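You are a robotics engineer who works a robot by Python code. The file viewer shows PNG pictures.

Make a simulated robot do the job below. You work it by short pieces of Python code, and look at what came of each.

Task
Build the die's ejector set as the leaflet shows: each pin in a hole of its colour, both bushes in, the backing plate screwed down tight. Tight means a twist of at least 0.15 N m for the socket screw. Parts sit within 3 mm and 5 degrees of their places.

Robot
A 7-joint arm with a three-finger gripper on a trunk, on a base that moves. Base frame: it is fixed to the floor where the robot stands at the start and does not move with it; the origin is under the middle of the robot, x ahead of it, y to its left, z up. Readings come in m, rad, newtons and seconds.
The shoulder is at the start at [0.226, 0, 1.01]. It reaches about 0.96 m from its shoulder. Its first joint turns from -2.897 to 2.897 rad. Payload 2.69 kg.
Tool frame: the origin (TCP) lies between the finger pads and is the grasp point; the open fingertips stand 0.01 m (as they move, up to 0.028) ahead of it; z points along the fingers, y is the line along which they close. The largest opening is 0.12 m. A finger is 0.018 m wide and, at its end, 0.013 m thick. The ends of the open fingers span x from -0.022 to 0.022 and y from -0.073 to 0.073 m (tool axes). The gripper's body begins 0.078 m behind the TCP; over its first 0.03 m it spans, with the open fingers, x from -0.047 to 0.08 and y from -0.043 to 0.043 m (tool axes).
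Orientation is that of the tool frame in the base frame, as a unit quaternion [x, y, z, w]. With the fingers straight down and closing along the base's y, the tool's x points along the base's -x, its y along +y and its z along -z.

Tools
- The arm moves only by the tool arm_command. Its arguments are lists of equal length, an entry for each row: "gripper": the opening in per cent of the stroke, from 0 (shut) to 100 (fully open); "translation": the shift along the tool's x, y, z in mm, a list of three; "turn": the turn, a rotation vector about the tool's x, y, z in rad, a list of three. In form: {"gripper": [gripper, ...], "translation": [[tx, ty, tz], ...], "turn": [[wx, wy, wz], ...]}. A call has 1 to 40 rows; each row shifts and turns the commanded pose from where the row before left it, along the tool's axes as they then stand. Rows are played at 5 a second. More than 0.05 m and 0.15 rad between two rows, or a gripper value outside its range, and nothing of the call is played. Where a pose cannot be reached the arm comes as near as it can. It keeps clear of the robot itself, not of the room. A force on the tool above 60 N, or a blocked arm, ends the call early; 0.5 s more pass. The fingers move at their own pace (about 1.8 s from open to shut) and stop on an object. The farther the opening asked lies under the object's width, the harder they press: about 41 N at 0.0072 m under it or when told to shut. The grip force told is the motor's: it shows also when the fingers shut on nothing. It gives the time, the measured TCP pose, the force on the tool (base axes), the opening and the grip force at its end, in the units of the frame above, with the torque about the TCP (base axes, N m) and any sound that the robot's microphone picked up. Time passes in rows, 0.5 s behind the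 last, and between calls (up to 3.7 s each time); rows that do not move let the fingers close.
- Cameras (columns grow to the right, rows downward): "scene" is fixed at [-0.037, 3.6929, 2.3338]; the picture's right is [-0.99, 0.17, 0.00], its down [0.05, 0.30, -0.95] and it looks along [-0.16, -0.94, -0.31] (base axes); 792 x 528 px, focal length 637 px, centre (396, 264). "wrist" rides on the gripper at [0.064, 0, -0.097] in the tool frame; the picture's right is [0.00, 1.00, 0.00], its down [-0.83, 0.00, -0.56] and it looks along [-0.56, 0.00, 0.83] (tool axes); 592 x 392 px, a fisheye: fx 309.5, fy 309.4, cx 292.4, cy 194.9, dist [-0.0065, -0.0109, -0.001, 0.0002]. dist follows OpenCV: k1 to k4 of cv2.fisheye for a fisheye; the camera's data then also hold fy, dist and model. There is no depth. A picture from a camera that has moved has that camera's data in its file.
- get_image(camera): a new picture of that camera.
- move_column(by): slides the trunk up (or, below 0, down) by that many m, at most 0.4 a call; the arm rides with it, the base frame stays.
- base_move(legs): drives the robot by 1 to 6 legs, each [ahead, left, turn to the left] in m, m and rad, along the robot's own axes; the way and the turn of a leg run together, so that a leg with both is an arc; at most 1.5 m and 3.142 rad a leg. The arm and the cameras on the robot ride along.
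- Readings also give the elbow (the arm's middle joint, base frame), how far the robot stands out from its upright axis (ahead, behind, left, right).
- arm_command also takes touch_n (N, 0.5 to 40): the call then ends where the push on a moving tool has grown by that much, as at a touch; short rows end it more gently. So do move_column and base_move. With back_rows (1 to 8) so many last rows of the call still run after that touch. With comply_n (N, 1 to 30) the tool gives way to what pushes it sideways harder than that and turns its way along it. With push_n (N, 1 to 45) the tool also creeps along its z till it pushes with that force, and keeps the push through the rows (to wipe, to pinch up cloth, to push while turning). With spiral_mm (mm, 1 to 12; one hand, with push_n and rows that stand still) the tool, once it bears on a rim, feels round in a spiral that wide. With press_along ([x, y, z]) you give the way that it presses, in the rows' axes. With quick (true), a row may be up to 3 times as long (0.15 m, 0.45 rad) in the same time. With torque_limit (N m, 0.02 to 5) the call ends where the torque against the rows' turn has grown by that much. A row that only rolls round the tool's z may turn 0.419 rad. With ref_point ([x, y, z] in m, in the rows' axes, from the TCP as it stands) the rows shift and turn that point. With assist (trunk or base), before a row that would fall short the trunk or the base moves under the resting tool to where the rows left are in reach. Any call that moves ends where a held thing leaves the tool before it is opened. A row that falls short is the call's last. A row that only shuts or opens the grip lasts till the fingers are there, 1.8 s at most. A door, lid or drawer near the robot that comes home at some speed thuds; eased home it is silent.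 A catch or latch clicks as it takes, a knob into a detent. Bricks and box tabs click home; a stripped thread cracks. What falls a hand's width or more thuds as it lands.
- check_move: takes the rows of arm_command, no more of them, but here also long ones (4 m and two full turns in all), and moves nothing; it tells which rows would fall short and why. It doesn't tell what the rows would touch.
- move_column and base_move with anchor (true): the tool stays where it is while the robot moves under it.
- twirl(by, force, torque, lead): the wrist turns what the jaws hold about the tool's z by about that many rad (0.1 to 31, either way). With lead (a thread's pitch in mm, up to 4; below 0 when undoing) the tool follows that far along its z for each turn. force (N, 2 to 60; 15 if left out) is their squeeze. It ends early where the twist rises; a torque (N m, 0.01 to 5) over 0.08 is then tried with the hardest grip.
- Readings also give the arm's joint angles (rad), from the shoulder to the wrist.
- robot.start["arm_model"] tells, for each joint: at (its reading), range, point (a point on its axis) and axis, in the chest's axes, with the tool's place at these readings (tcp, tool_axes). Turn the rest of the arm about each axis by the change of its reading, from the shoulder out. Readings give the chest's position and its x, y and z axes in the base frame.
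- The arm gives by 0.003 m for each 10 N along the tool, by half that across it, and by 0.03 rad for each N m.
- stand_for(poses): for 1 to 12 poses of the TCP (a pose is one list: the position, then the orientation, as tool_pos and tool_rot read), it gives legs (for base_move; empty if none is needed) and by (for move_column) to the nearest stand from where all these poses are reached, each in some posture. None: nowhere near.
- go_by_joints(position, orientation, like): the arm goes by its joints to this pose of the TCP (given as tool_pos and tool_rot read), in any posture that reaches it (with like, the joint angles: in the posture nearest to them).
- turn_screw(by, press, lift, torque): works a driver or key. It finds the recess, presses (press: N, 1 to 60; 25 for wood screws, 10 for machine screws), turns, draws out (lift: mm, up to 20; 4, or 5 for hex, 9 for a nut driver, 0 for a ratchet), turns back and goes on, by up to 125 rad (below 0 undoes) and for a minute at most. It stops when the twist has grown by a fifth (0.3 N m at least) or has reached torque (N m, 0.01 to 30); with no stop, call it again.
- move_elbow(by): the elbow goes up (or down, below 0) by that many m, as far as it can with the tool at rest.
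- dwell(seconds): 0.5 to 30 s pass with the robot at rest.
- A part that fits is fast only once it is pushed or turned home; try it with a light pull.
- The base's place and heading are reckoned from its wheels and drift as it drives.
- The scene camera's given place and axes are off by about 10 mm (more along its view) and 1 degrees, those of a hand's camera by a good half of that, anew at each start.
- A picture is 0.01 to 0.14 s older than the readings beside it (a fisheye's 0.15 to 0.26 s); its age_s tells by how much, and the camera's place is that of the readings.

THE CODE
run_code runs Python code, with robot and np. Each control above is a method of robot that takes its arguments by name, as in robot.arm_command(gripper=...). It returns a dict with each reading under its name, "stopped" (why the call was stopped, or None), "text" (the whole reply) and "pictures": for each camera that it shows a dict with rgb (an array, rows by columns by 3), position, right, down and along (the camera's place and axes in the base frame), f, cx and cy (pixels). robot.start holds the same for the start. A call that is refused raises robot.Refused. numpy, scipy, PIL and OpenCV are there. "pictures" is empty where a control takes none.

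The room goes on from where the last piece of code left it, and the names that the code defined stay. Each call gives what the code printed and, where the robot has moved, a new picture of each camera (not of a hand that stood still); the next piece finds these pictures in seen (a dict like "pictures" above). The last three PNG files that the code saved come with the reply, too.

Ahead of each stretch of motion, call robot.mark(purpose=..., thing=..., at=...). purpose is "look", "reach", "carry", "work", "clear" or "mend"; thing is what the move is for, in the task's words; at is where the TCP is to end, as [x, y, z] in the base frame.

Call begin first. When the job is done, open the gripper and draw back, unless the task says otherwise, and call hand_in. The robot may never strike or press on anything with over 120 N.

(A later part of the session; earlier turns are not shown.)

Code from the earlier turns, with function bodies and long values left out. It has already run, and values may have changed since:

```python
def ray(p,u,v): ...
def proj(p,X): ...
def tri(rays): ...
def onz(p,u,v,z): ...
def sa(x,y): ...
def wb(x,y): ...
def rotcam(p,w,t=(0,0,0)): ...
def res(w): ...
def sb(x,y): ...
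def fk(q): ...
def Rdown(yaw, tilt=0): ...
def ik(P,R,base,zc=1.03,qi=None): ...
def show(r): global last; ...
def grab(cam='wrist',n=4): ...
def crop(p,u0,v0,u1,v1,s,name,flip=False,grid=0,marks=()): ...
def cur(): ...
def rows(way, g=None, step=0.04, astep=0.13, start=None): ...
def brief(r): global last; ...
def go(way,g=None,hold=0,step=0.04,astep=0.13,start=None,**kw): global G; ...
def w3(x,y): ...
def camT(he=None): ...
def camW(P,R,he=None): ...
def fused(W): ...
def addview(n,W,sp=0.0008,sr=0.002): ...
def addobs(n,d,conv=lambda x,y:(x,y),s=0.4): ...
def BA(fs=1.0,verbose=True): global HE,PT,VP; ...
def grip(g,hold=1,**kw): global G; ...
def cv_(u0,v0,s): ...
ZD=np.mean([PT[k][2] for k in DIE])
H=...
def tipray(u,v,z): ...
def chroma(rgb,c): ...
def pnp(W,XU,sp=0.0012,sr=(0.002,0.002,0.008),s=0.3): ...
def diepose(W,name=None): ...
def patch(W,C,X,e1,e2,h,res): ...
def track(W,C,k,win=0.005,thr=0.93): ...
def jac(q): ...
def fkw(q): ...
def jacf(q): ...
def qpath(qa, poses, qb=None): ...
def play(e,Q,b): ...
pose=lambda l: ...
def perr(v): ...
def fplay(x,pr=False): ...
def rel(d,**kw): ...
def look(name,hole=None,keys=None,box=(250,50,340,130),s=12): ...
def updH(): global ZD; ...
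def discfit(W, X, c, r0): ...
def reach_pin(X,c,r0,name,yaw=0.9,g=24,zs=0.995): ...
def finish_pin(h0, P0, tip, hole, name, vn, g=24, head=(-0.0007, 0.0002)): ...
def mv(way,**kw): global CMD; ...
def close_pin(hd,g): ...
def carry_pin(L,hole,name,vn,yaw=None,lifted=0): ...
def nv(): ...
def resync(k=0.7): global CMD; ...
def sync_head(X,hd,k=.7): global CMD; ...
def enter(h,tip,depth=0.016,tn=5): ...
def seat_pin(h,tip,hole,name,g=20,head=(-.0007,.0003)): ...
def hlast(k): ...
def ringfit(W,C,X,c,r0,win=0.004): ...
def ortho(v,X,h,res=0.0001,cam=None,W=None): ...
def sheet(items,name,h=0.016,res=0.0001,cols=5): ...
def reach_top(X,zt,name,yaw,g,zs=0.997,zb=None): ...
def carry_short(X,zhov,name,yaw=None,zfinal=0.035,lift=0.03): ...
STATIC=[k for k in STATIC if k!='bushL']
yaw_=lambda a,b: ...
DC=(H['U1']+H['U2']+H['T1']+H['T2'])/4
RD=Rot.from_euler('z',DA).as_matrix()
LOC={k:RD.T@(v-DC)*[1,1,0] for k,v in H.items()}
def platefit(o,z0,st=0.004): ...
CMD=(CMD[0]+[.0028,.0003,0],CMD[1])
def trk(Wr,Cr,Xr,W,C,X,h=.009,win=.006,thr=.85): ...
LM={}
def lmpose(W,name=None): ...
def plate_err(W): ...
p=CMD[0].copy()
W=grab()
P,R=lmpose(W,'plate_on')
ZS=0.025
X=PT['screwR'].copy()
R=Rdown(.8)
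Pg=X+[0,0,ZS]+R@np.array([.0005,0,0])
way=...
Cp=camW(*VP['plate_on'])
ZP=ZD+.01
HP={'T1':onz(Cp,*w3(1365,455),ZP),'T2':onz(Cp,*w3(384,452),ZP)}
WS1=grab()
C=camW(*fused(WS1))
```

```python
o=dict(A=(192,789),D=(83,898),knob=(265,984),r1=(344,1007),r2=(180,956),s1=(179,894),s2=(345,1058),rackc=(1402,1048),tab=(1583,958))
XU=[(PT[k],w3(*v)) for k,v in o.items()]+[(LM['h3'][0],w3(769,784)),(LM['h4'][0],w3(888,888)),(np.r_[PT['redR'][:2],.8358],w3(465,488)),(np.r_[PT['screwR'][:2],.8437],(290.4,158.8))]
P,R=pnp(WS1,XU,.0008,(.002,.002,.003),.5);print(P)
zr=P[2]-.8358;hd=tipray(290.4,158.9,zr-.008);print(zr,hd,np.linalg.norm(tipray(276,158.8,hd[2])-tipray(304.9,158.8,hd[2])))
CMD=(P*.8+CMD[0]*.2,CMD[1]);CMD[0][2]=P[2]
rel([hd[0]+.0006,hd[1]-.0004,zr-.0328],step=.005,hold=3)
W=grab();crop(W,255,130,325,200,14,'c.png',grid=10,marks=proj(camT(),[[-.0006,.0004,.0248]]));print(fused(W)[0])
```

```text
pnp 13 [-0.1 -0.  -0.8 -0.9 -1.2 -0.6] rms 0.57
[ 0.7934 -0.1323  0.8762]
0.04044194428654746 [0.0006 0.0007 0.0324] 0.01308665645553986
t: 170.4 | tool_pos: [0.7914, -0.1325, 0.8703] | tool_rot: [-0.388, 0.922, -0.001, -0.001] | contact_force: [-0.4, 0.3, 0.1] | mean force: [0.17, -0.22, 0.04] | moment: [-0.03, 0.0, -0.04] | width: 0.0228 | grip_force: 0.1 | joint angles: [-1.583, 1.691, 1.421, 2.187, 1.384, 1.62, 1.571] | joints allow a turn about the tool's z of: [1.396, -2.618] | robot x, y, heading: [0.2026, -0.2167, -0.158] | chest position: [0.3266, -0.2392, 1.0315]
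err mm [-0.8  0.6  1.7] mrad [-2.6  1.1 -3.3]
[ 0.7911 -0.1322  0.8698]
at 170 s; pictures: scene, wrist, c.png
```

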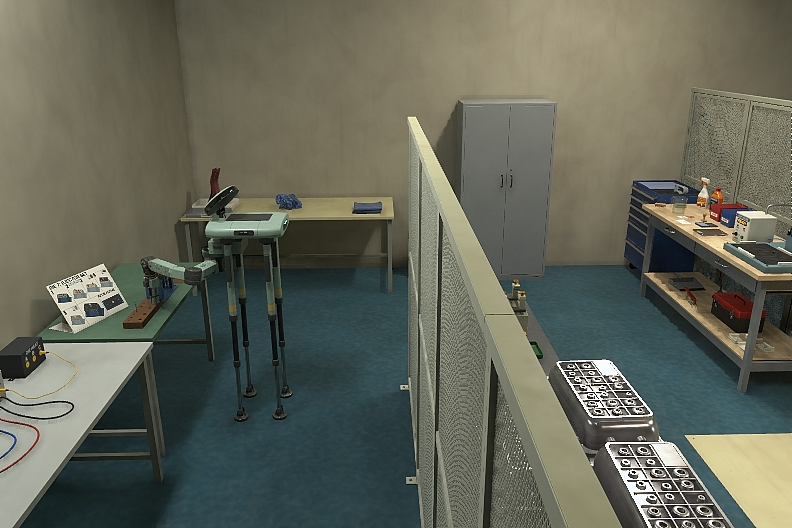

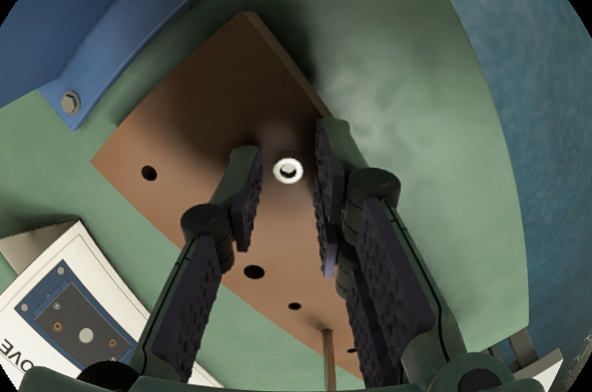

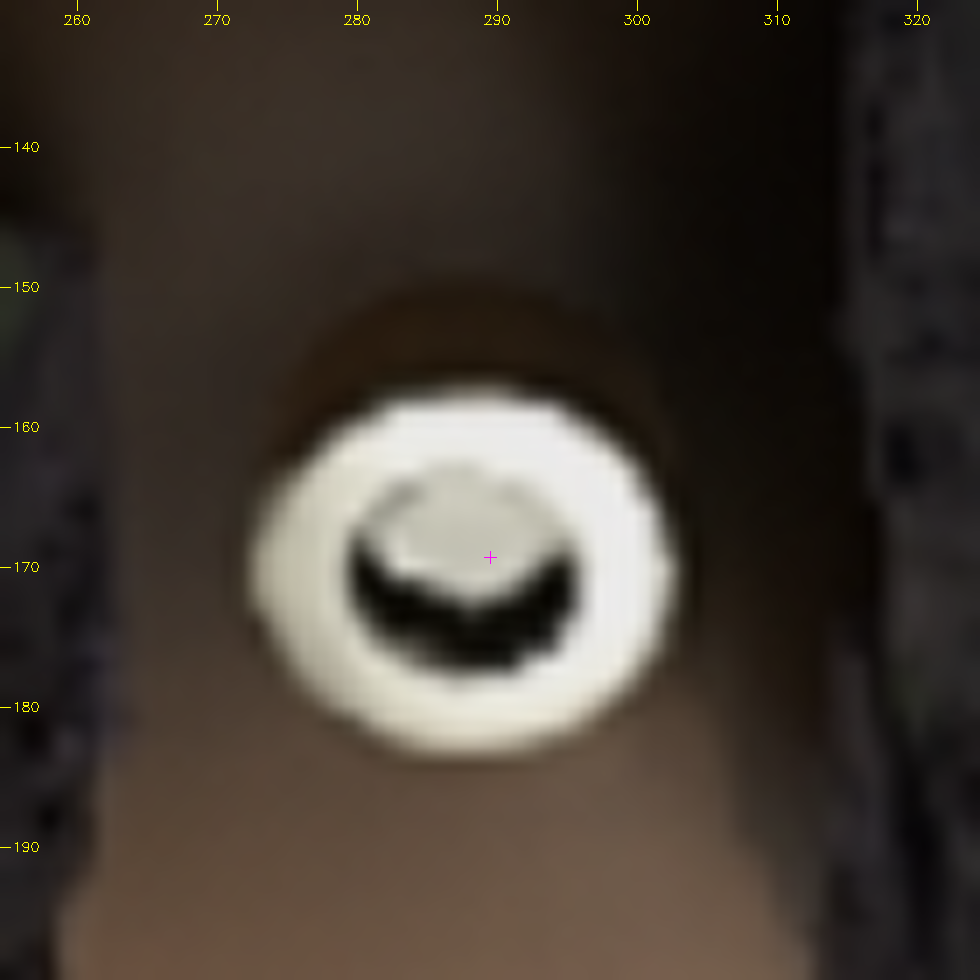

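```python
p=CMD[0]+CMD[1]@np.array([-.0004,-.0006,0])
mv([(p,None),(p,None,3)],hold=1)
W=grab();crop(W,255,130,325,200,10,'b.png',grid=10)
assert last['width']>.009
STATIC=[k for k in STATIC if k not in('screwR','cFL','cFR')]
def look(name,hole=None,keys=None,box=(250,50,340,130),s=12):
    W=grab();P,R=lmpose(W,name)
    print('true-CMD',np.round((P-CMD[0])*1000,1),'tool z',np.round(R[:,2],4))
    h=R.T@(hole-P);print('target in tool',h)
    crop(W,*box,s,'c.png',grid=10,marks=proj(camT(),[h]));return W,h
W,h=carry_short(HP['T1'],0.060,'socket screw',yaw=.8,zfinal=.036)
```

```text
t: 172.0 | tool_pos: [0.7931, -0.1334, 0.8709] | tool_rot: [-0.392, 0.92, -0.001, 0.0] | contact_force: [-0.5, 0.4, 0.3] | mean force: [0.1, -0.01, -0.1] | moment: [0.0, 0.02, 0.0] | width: 0.0096 | grip_force: 24.7 | joint angles: [-1.58, 1.691, 1.422, 2.185, 1.384, 1.62, 1.562] | joints allow a turn about the tool's z of: [1.396, -2.618] | robot x, y, heading: [0.2026, -0.2167, -0.158] | chest position: [0.3255, -0.2393, 1.0322]
err mm [ 0.2 -0.2  2.3] mrad [-1.8 -0.8  5.6]
t: 175.1 | tool_pos: [0.8112, -0.2868, 1.0224] | tool_rot: [-0.392, 0.92, -0.001, 0.0] | contact_force: [-0.4, 0.1, -0.7] | mean force: [0.28, -0.02, -0.63] | moment: [-0.01, 0.0, -0.03] | width: 0.0096 | grip_force: 24.3 | joint angles: [-1.194, 1.958, 1.176, 2.002, 1.047, 1.735, 1.25] | joints allow a turn about the tool's z of: [1.745, -0.698] | robot x, y, heading: [0.2026, -0.2167, -0.158] | chest position: [0.3263, -0.2392, 1.032]
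err mm [ 0.6 -1.1  3.6] mrad [-1.8 -0.8  5.6]
pnp 6 [-2.3 -0.5  0.3 -2.3 -1.9 -2.5] rms 0.20
true-CMD [-1.7 -0.7  3.6] tool z [ 0.0022 -0.005  -1.    ]
target in tool [-0.0022 -0.0002  0.0636]
at 175 s; pictures: scene, wrist, b.png, c.png
```

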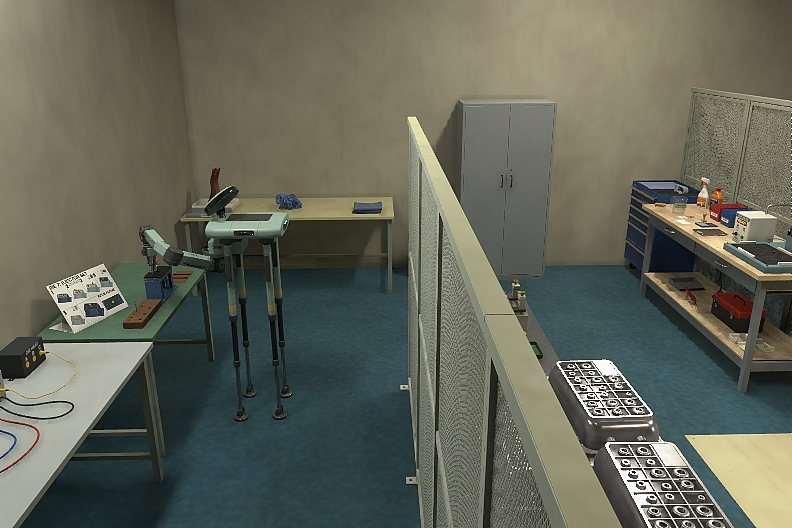

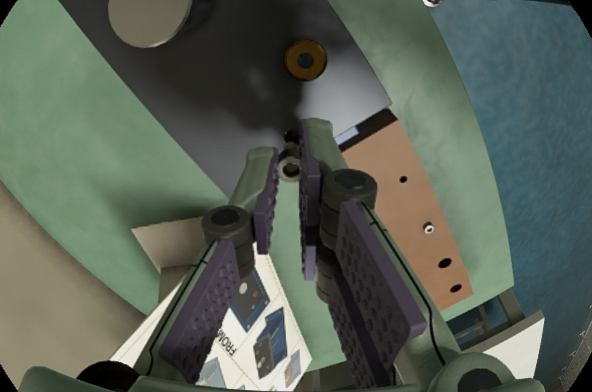

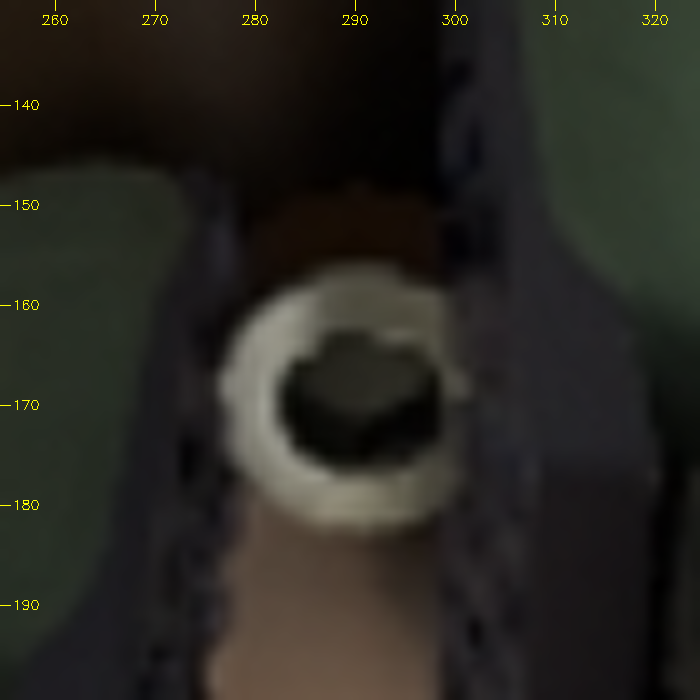

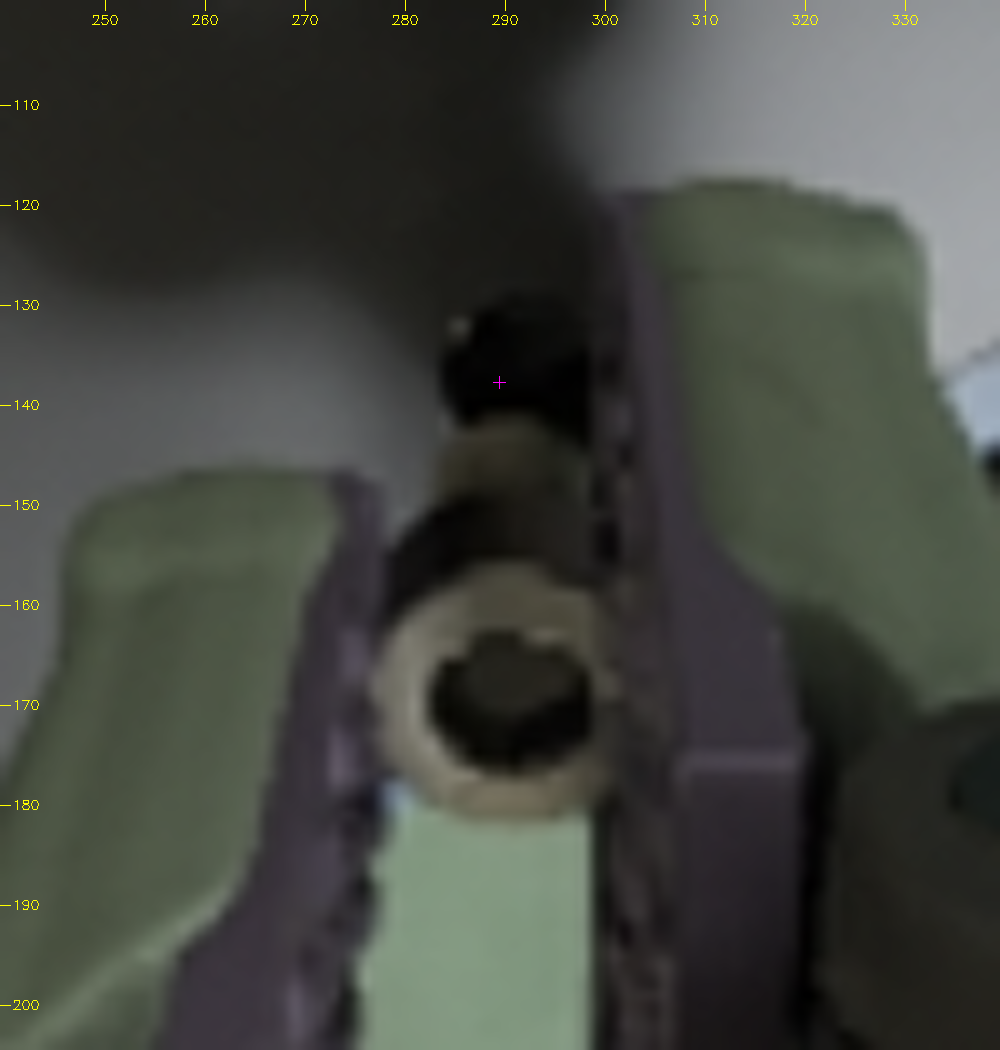

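```python
def gam(W,g=.5):
    q=dict(W);q['rgb']=(255*(W['rgb']/255.)**g).astype(np.uint8);return q
def circ(X,r,n=16): 
    a=np.linspace(0,2*np.pi,n,endpoint=False);return np.array(X)+np.c_[np.cos(a),np.sin(a),0*a]*r
hd=tipray(290.5,169.6,.0255);hh=tipray(291.7,136.3,h[2]);print(hd,hh,[(z,proj(camT(),[hd[0]+.0037,hd[1],z])) for z in(.045,.0475,.05)])
resync(.7);CMD[0][2]=VP[list(VP)[-1]][0][2]
d=hh-hd
rel([d[0],d[1],h[2]-.0515],step=.006,hold=3)
W,h=look(nv(),HP['T1'],box=(240,100,340,205),s=10)
crop(gam(W),265,120,315,190,16,'c.png',grid=10,marks=proj(camT(),circ([hd[0],hd[1],h[2]],.0045)))
```

```text
[-0.0011  0.0008  0.0255] [-0.0013  0.001   0.0636] [(0.045, array([291.006 , 143.6484])), (0.0475, array([291.0669, 141.594 ])), (0.05, array([291.1261, 139.6002]))]
t: 176.4 | tool_pos: [0.8109, -0.2864, 1.0087] | tool_rot: [-0.392, 0.92, -0.002, -0.001] | contact_force: [0.1, 0.3, -0.6] | mean force: [0.24, 0.17, 0.13] | moment: [0.02, -0.05, 0.02] | width: 0.0096 | grip_force: 24.4 | joint angles: [-1.197, 1.941, 1.197, 2.026, 1.068, 1.716, 1.243] | joints allow a turn about the tool's z of: [1.745, -0.698] | robot x, y, heading: [0.2026, -0.2167, -0.158] | chest position: [0.3262, -0.2392, 1.032]
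err mm [ 1.5 -0.4 -1.7] mrad [-4.5  0.3  5.6]
pnp 6 [-3.   0.   0.5 -1.2 -1.6 -3.2] rms 0.21
true-CMD [-1.4 -0.3 -1.7] tool z [ 0.002  -0.0047 -1.    ]
target in tool [-0.0027 -0.001   0.0498]
at 176 s; pictures: scene, wrist, c.png
```

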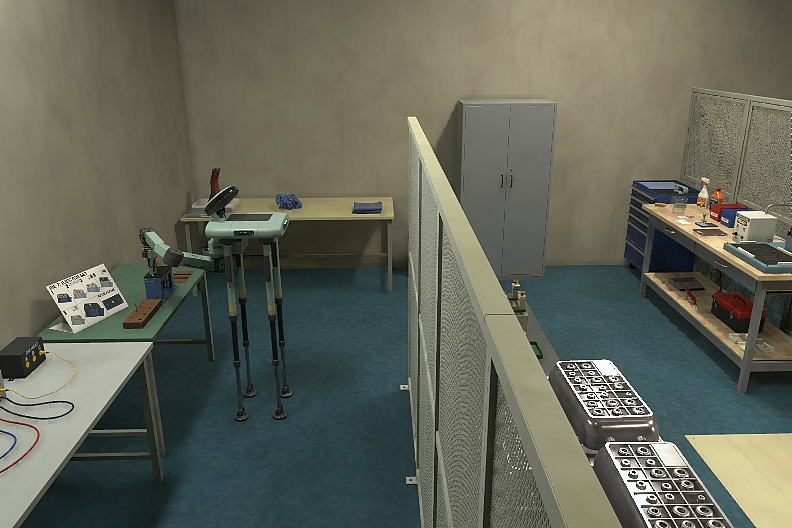

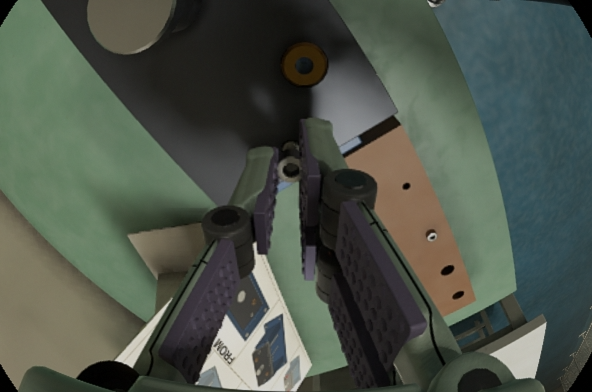

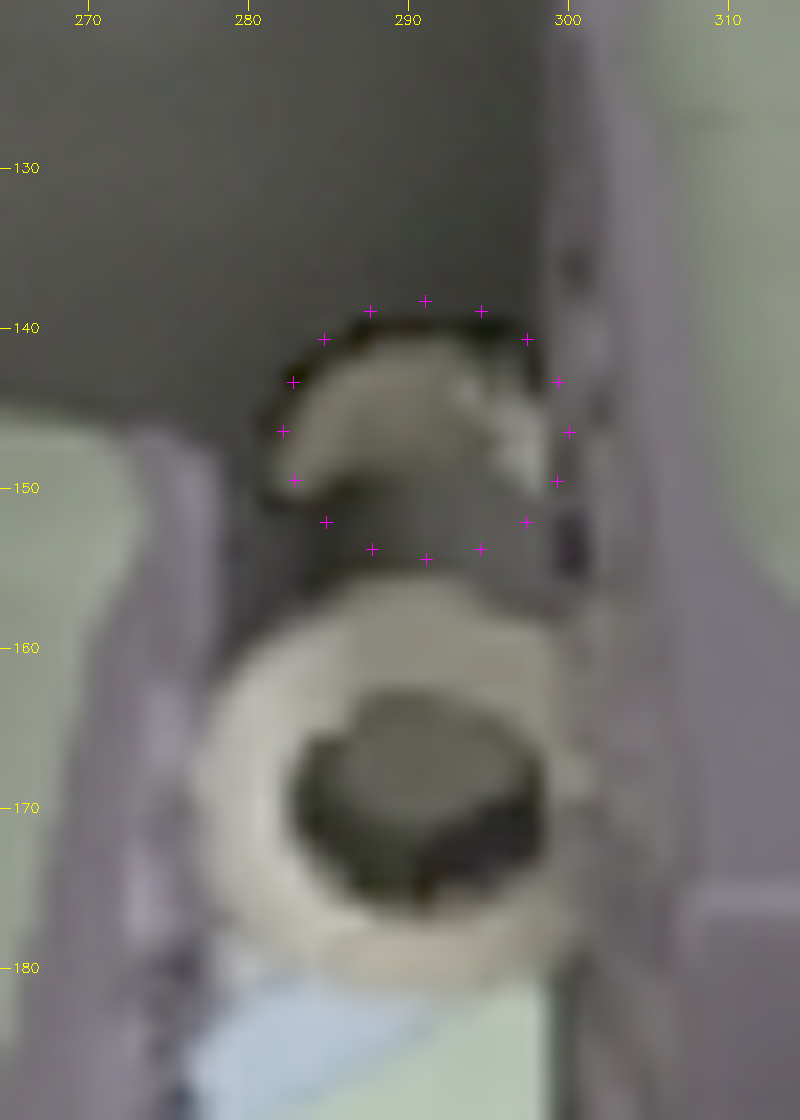

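```python
p=CMD[0]+CMD[1]@np.array([-.0003,-.0001,0])
r=mv([(p,None),(p+[0,0,-.015],None)],step=0.002,touch_n=4)
brief(robot.dwell(seconds=0.5))
W,h=look(nv(),HP['T1'],box=(240,100,340,205),s=10)
crop(gam(W),265,120,315,190,16,'c.png',grid=10,marks=proj(camT(),circ([hd[0],hd[1],h[2]],.0045)))
```

```text
t: 178.7 | tool_pos: [0.81, -0.2863, 0.9982] | tool_rot: [-0.392, 0.92, -0.003, -0.002] | contact_force: [-0.1, -2.9, -0.4] | moment: [-0.07, 0.03, -0.02] | width: 0.0096 | grip_force: 24.6 | joint angles: [-1.199, 1.927, 1.211, 2.044, 1.084, 1.7, 1.237] | joints allow a turn about the tool's z of: [1.745, -0.873] | robot x, y, heading: [0.2026, -0.2167, -0.158] | chest position: [0.3262, -0.2394, 1.0319] | stopped in row 9: the force on the tool changed by as much as was asked; the commanded pose now lies on the row's line, as far along as the tool got
err mm [ 0.3 -0.5  0. ] mrad [-7.1  1.3  5.6]
t: 179.2 | tool_pos: [0.81, -0.2863, 0.9982] | tool_rot: [-0.392, 0.92, -0.003, -0.002] | contact_force: [-1.2, -2.3, 0.7] | mean force: [-0.44, -2.92, -0.01] | moment: [-0.07, 0.01, 0.02] | width: 0.0096 | grip_force: 24.9 | joint angles: [-1.199, 1.927, 1.211, 2.044, 1.084, 1.7, 1.237] | robot x, y, heading: [0.2026, -0.2167, -0.158] | chest position: [0.3262, -0.2394, 1.032]
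pnp 6 [-2.2 -0.9  0.6 -0.9 -3.3 -2.3] rms 0.22
true-CMD [-1.4 -1.   0.4] tool z [ 0.0011 -0.0071 -1.    ]
target in tool [-0.003  -0.0005  0.0397]
at 179 s; pictures: scene, wrist, c.png
```

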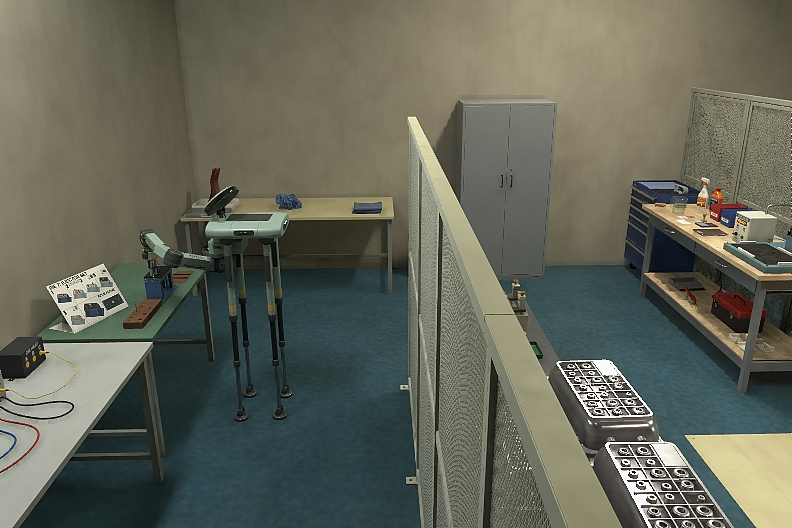

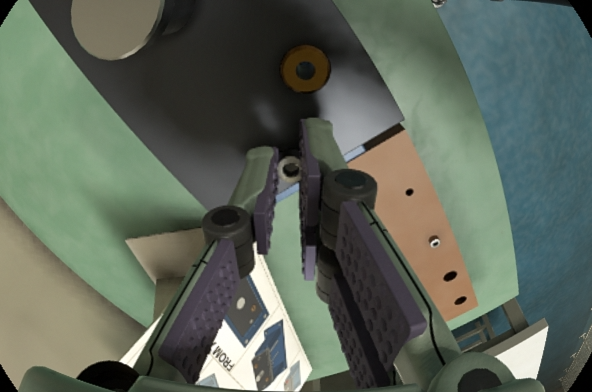

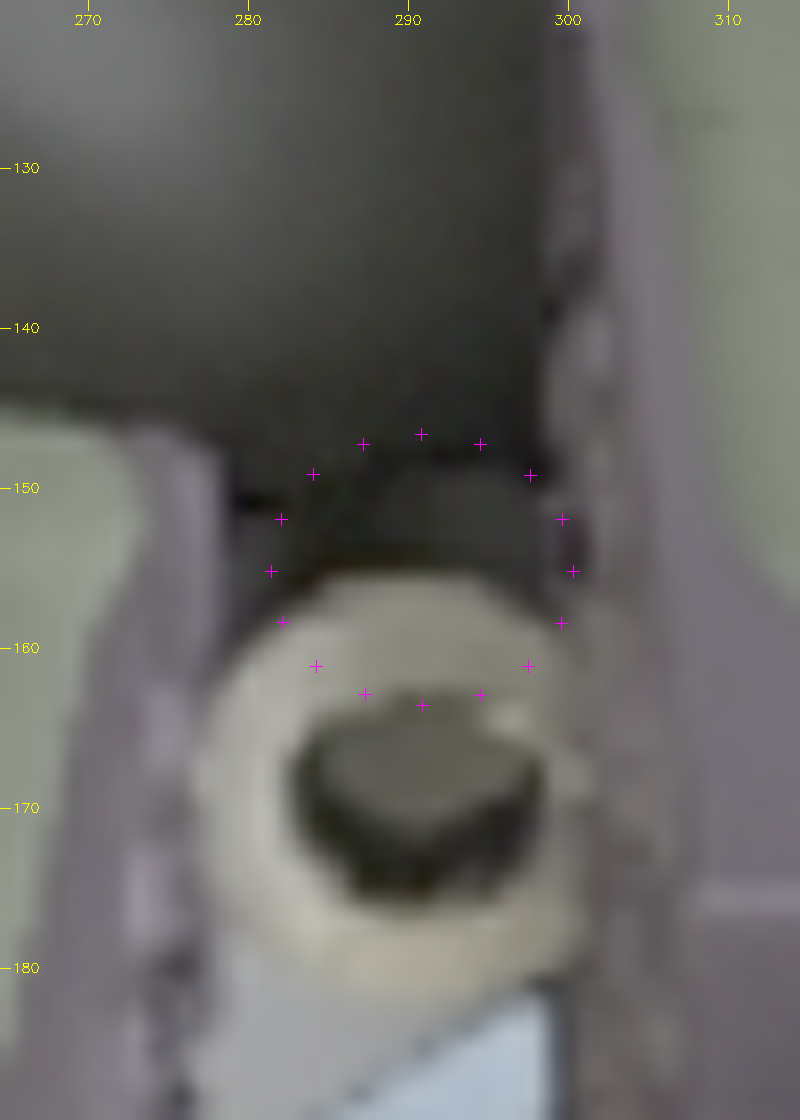

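```python
robot.mark(purpose='work',thing='socket screw',at=(HP['T1']+[0,0,.034]).tolist())
mv([(CMD[0]+[0,-.0005,-.001],None)],hold=2)
r=robot.twirl(by=6.28,lead=1.25,force=15);show(r)
```

```text
t: 179.9 | tool_pos: [0.81, -0.2863, 0.9982] | tool_rot: [-0.392, 0.92, -0.002, -0.001] | contact_force: [-1.2, -1.6, 3.3] | mean force: [0.24, -0.54, 3.07] | moment: [-0.04, 0.03, 0.01] | width: 0.0096 | grip_force: 24.7 | joint angles: [-1.197, 1.929, 1.213, 2.042, 1.084, 1.702, 1.236] | joints allow a turn about the tool's z of: [1.745, -0.873] | robot x, y, heading: [0.2026, -0.2167, -0.158] | chest position: [0.3261, -0.2392, 1.032]
err mm [0.3 0.  1. ] mrad [-4.5  0.3  5.6]
t: 204.6
tool_pos: [0.8099, -0.2869, 0.9976]
tool_rot: [0.118, 0.993, 0.003, -0.002]
contact_force: [0.0, -0.2, -0.2]
mean force: [-0.32, -0.01, -0.01]
moment: [-0.01, -0.02, 0.01]
width: 0.0156
grip_force: 0.0
joint angles: [-1.073, 1.681, 1.075, 2.044, 1.227, 1.96, 2.159]
elbow: [0.6658, 0.0098, 1.0852]
trunk travel left (down, up): [-0.609, 0.005]
robot x, y, heading: [0.2026, -0.2167, -0.158]
stands out: [0.662, 0.306, 0.369, 0.306]
chest position: [0.3262, -0.2392, 1.032]
chest axes: [[0.9878, -0.1557, 0.0], [0.1557, 0.9878, 0.0], [0.0, 0.0, 1.0]]
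fingers rolled: 6.283
strokes: 6
at 205 s; pictures: scene, wrist
```

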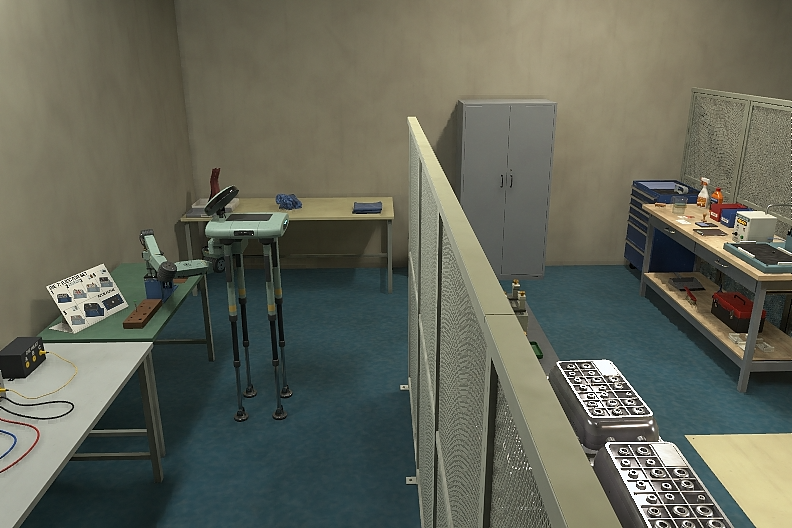

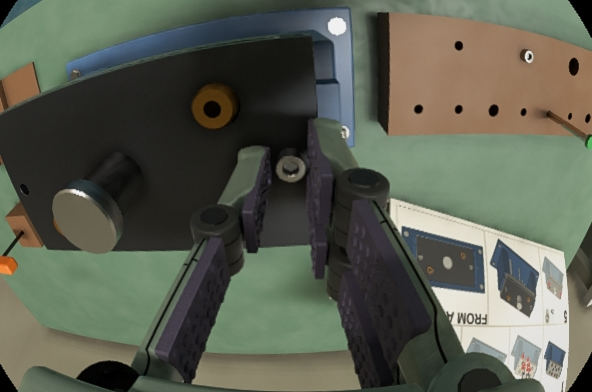

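```python
CMD=(cur()[0],Rdown(0.8-np.pi/3))
W,h=look(nv(),H['T1']+[0,0,.01],box=(240,100,340,205),s=10)
v=list(VP)[-1];C=camW(*VP[v])
crop(gam(W,.6),265,130,315,190,18,'c.png',grid=10,marks=proj(C,[H['T1']+[0,0,.018+d] for d in(0,.002,.004,.006)]))
crop(W,0,0,592,300,3,'a.png',grid=50,marks=proj(C,[H['U1']+[0,0.0003,.0158],DC+RD@LOC['cNL']+[0,0,.01],HP['T2']]))
```

```text
pnp 10 [ 0.3  0.3 -1.   1.1  0.4  0.1] rms 0.12
true-CMD [-0.4  0.1 -1.4] tool z [-0.0031  0.0081 -1.    ]
target in tool [-0.0007  0.0008  0.0372]
at 205 s; pictures: c.png, a.png
```

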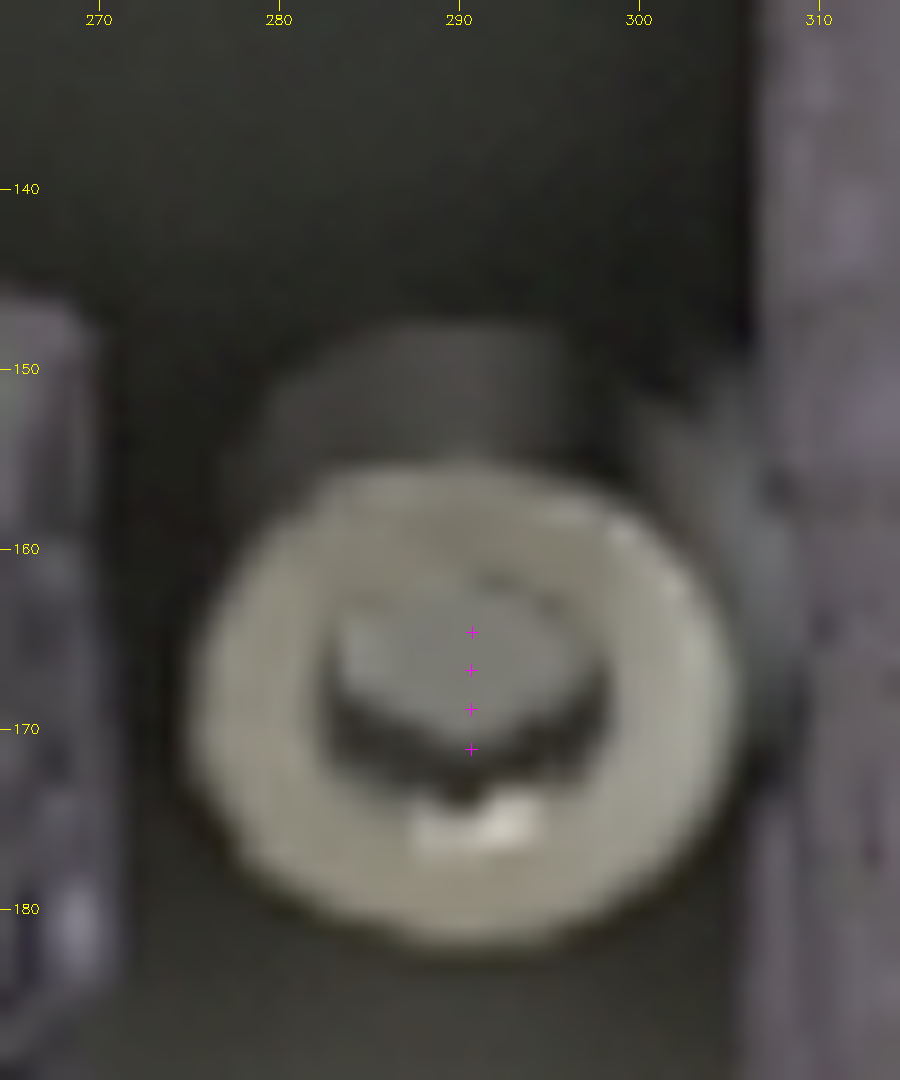

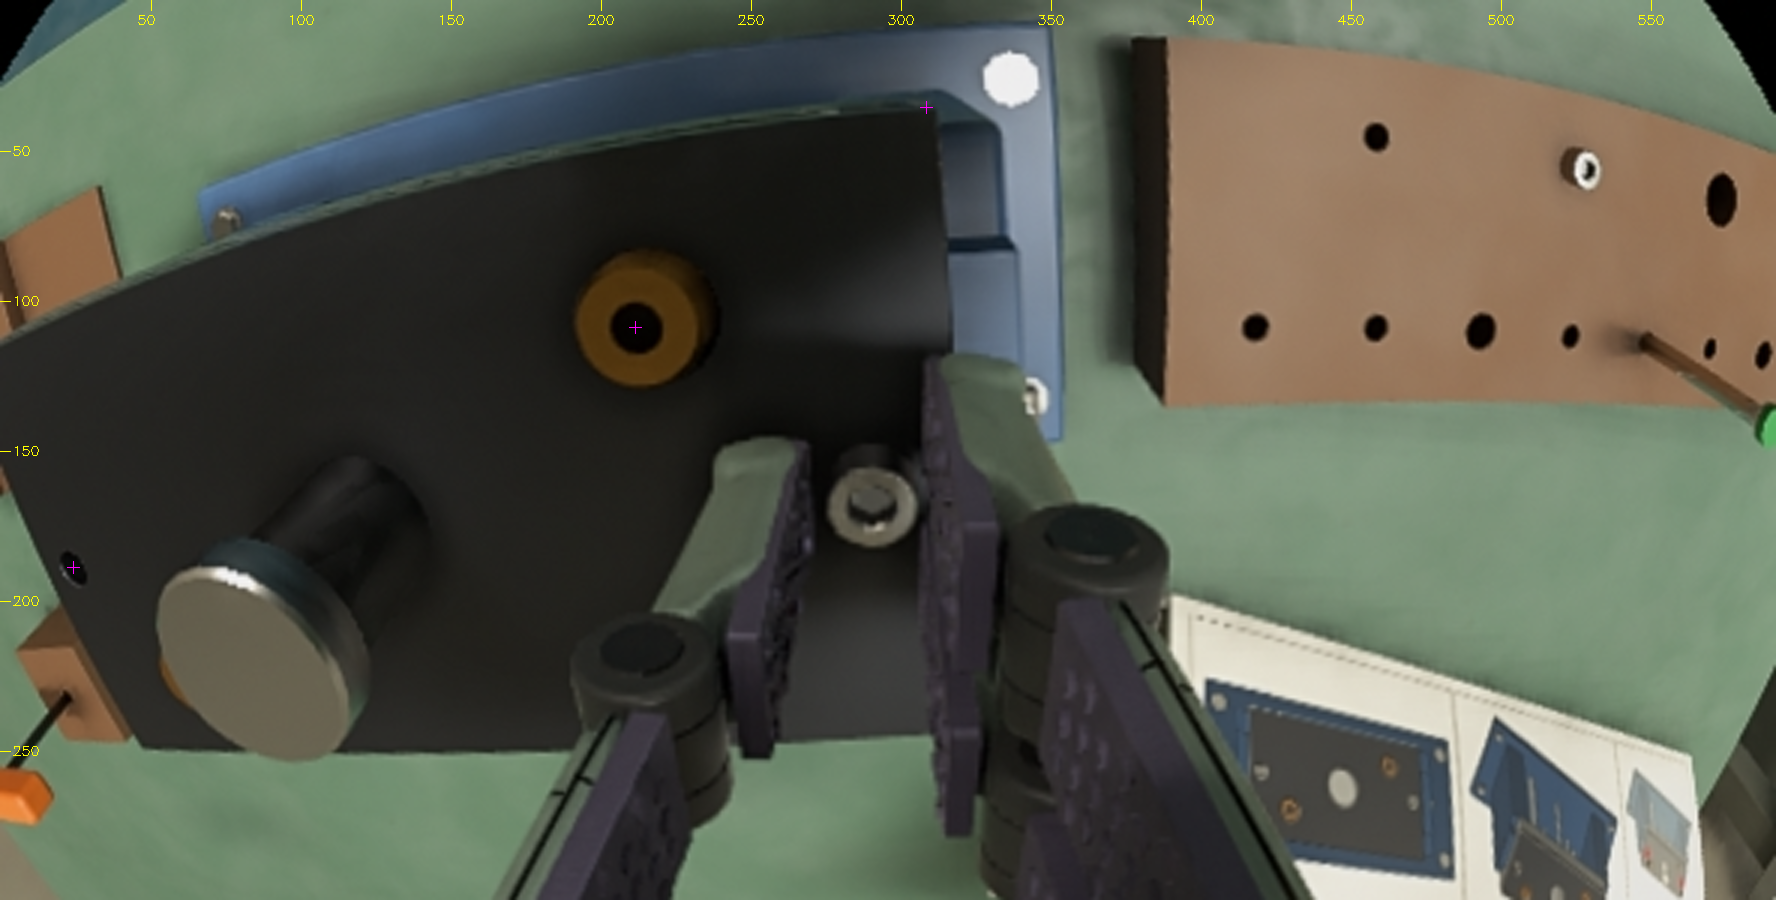

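```python
CMD=(VP[v][0].copy(),CMD[1]);G=13.5
way=[(CMD[0]+[0.0002,0.0001,0],Rdown(.8))]
print(robot.check_move(**rows(way,start=CMD))['text'])
mv(way,g=14.5,astep=.145)
r=robot.twirl(by=20.9,lead=1.25,force=15,torque=0.25);show(r)
```

```text
every row is in reach
t: 206.7 | tool_pos: [0.8104, -0.2866, 0.9976] | tool_rot: [-0.393, 0.919, 0.003, -0.001] | contact_force: [0.7, 0.2, 0.0] | moment: [0.04, -0.01, 0.0] | width: 0.0156 | grip_force: 0.0 | joint angles: [-1.182, 1.908, 1.206, 2.042, 1.1, 1.728, 1.218] | joints allow a turn about the tool's z of: [1.92, -0.873] | robot x, y, heading: [0.2026, -0.2167, -0.158] | chest position: [0.3262, -0.2392, 1.032]
err mm [0.7 0.1 1.4] mrad [4.7 4.2 8.2]
t: 269.6
tool_pos: [0.8097, -0.2868, 0.9929]
tool_rot: [-0.199, 0.98, 0.008, -0.004]
contact_force: [0.0, 0.2, -0.6]
mean force: [-0.24, -0.51, 0.2]
moment: [0.0, 0.0, -0.02]
width: 0.0156
grip_force: 0.0
joint angles: [-1.107, 1.751, 1.131, 2.042, 1.19, 1.885, 1.55]
elbow: [0.657, 0.0128, 1.1081]
trunk travel left (down, up): [-0.609, 0.005]
robot x, y, heading: [0.2026, -0.2167, -0.158]
stands out: [0.665, 0.306, 0.368, 0.306]
chest position: [0.3263, -0.2392, 1.032]
chest axes: [[0.9878, -0.1557, -0.0001], [0.1557, 0.9878, 0.0], [0.0001, 0.0, 1.0]]
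fingers rolled: 18.797
strokes: 14
stopped: the twist at the wrist rose to the torque asked for
at 270 s; pictures: scene, wrist
```

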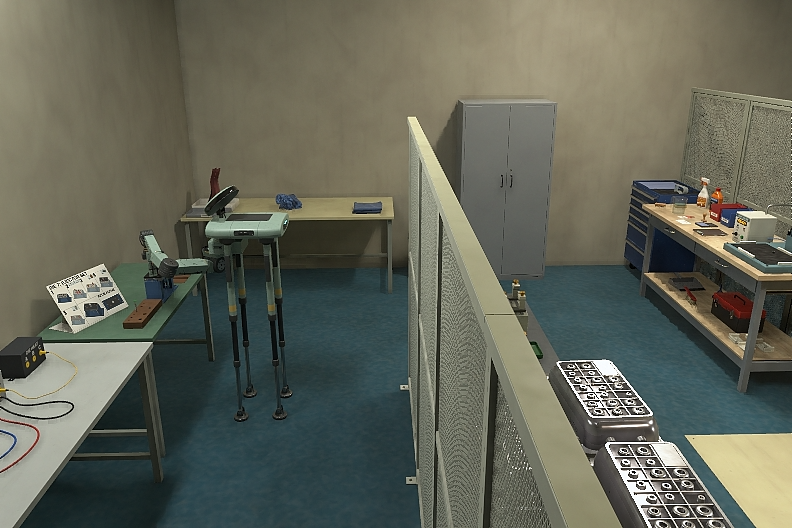

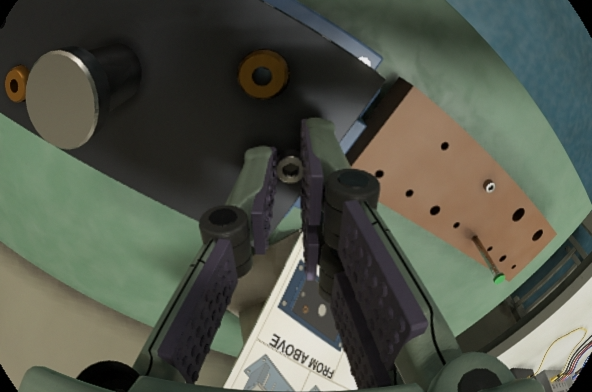

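```python
brief(robot.dwell(seconds=0.5))
CMD=cur()
W,h=look(nv(),H['T1']+[0,0,.01],box=(240,100,340,205),s=10)
v=list(VP)[-1];C=camW(*VP[v])
crop(gam(W,.6),265,130,315,190,18,'c.png',grid=10,marks=proj(C,[H['T1']+[0,0,.018+d] for d in(0,.002,.004,.006)]))
crop(W,0,0,592,300,3,'a.png',grid=50,marks=proj(C,[H['U1']+[0,0.0003,.0158],H['U2']+[0,0,.0158],DC+RD@LOC['cNL']+[0,0,.01],HP['T2']]))
```

```text
t: 270.2 | tool_pos: [0.8096, -0.2869, 0.9929] | tool_rot: [-0.199, 0.98, 0.008, -0.004] | contact_force: [-0.8, -0.1, 0.5] | mean force: [0.03, -0.38, -0.08] | moment: [0.04, -0.01, -0.02] | width: 0.0156 | grip_force: 0.0 | joint angles: [-1.107, 1.751, 1.131, 2.042, 1.19, 1.885, 1.55] | robot x, y, heading: [0.2026, -0.2167, -0.158] | chest position: [0.3262, -0.2392, 1.032]
pnp 11 [-0.5 -0.2  0.1 -1.8 -1.4 -0.8] rms 0.36
true-CMD [-0.1 -0.3 -0.2] tool z [-0.0109  0.0119 -0.9999]
target in tool [-0.0014  0.0004  0.0338]
at 270 s; pictures: scene, wrist, c.png, a.png
```

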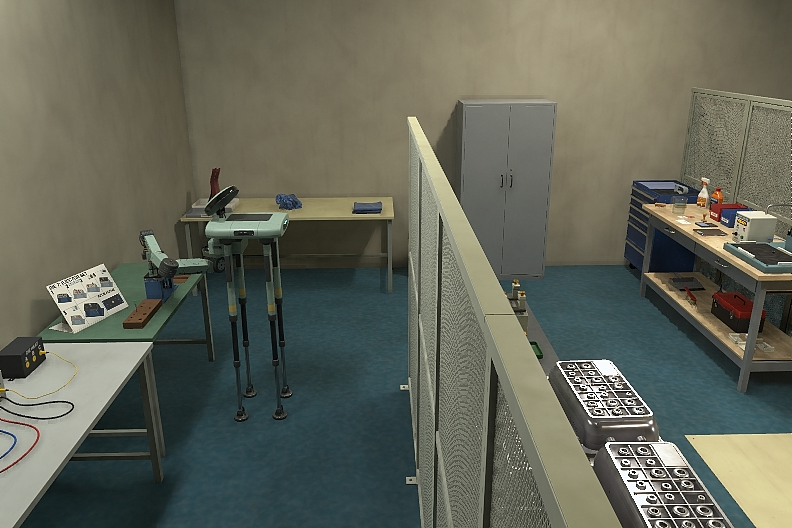

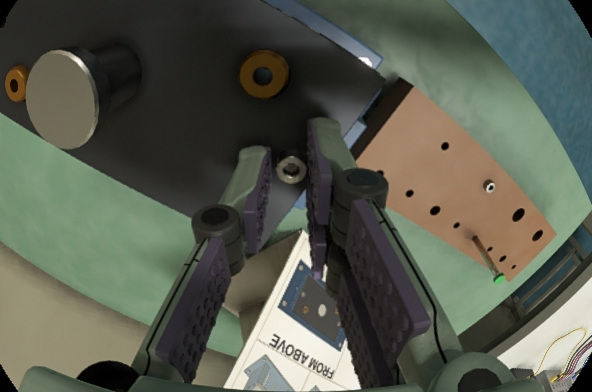

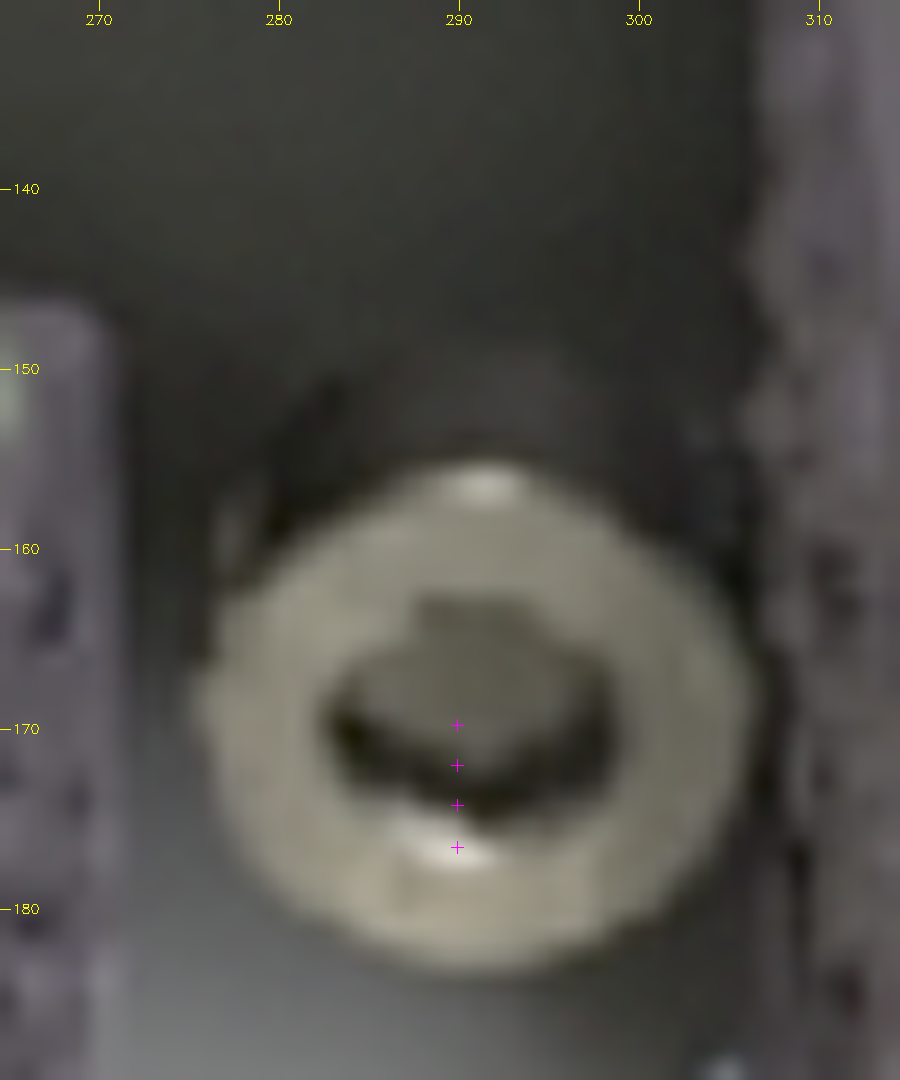

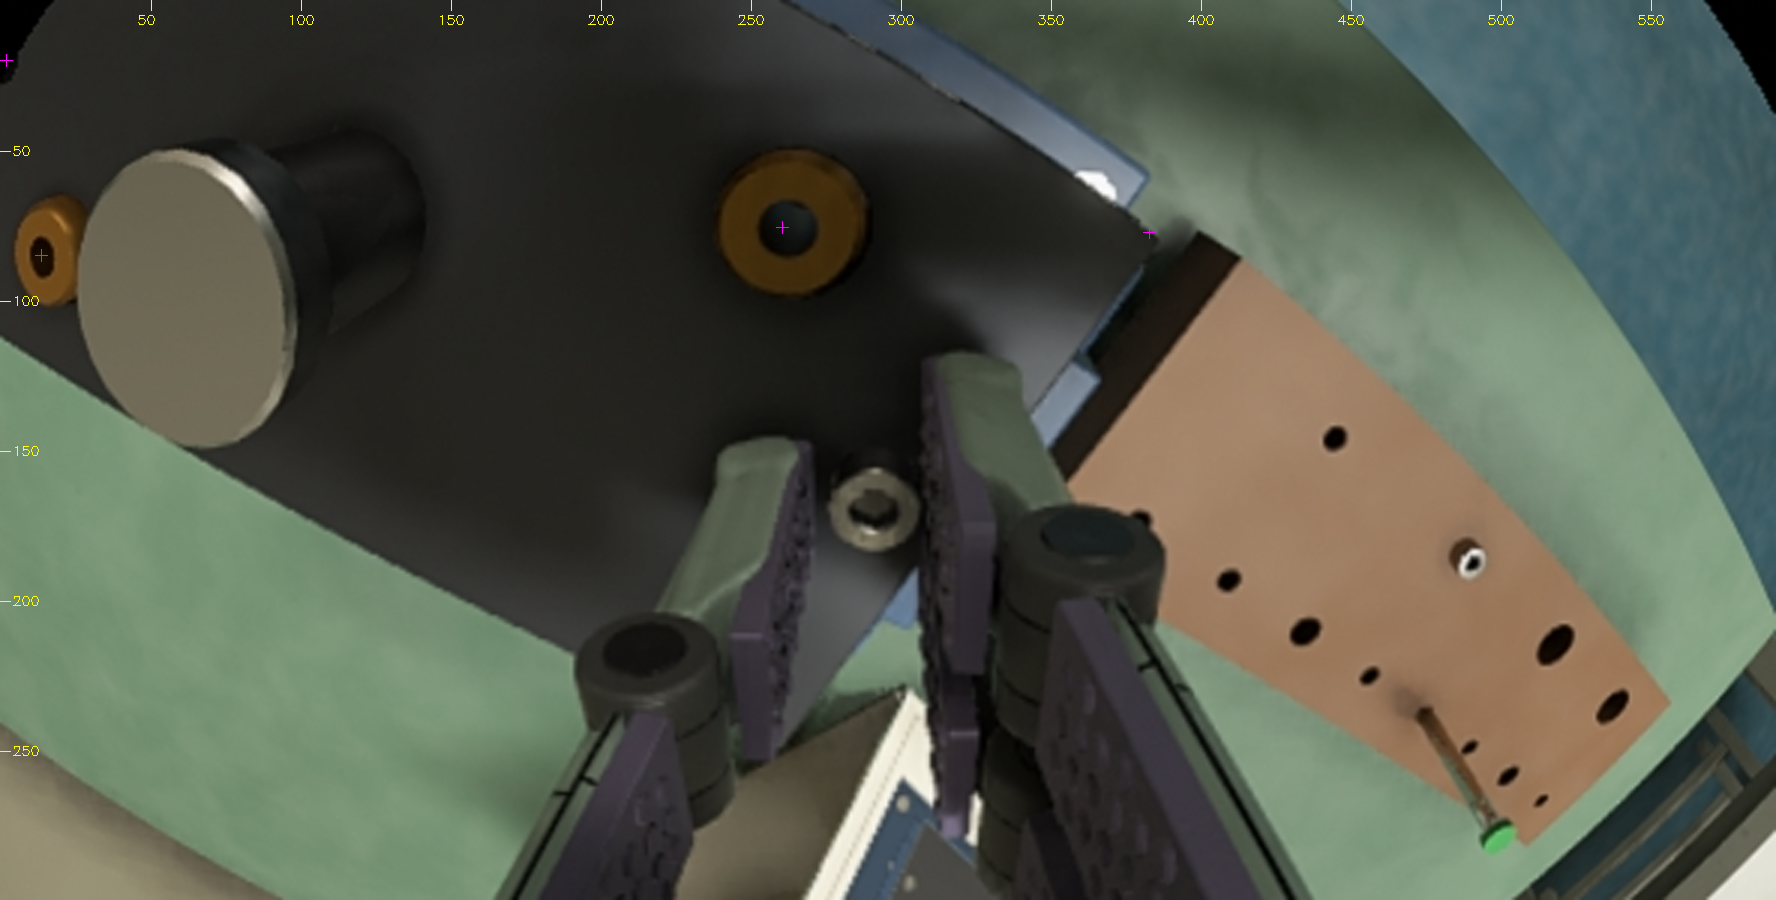

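```python
X=PT['screwL'].copy();X[2]=.8437
R=Rdown(.9);Pg=X+[0,0,ZS]+R@np.array([.0007,-.0005,0])
robot.mark(purpose='reach',thing='socket screw',at=Pg.tolist())
c=CMD[0].copy()
way=[(c+[0,0,.016],None,14.5,.01),(c+[0,.02,.026],Rdown(.48),19),([.806,-.2,1.01],Rdown(.62)),(Pg+[0,-.012,.085],Rdown(.9)),(Pg+[0,0,.055],None),(Pg+[0,0,.010],None,None,.025)]
t=robot.check_move(**rows(way,start=CMD))['text'];assert 'fall short' not in t,t
mv(way,hold=3)
WS2=grab();C=camW(*fused(WS2));print(fused(WS2)[0])
crop(WS2,0,0,592,392,3,'a.png',grid=50,marks=proj(C,[X,LM['h2'][0],LM['h3'][0],LM['b1'][0],PT['rackc']]))
crop(WS2,255,120,325,190,14,'c.png',grid=10)
```

```text
t: 273.2 | tool_pos: [0.8041, -0.054, 0.8793] | tool_rot: [-0.436, 0.9, 0.0, -0.001] | contact_force: [0.5, -0.6, 0.7] | mean force: [0.29, -0.19, -0.4] | moment: [0.04, -0.01, 0.01] | width: 0.0226 | grip_force: 0.1 | joint angles: [-1.674, 1.681, 1.415, 2.042, 1.401, 1.656, 1.7] | joints allow a turn about the tool's z of: [1.222, -3.142] | robot x, y, heading: [0.2026, -0.2167, -0.158] | chest position: [0.3263, -0.2392, 1.0325]
err mm [-0.7 -0.5  0.6] mrad [-0.9  1.8  2.3]
[ 0.8042 -0.0536  0.8787]
at 273 s; pictures: scene, wrist, a.png, c.png
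```

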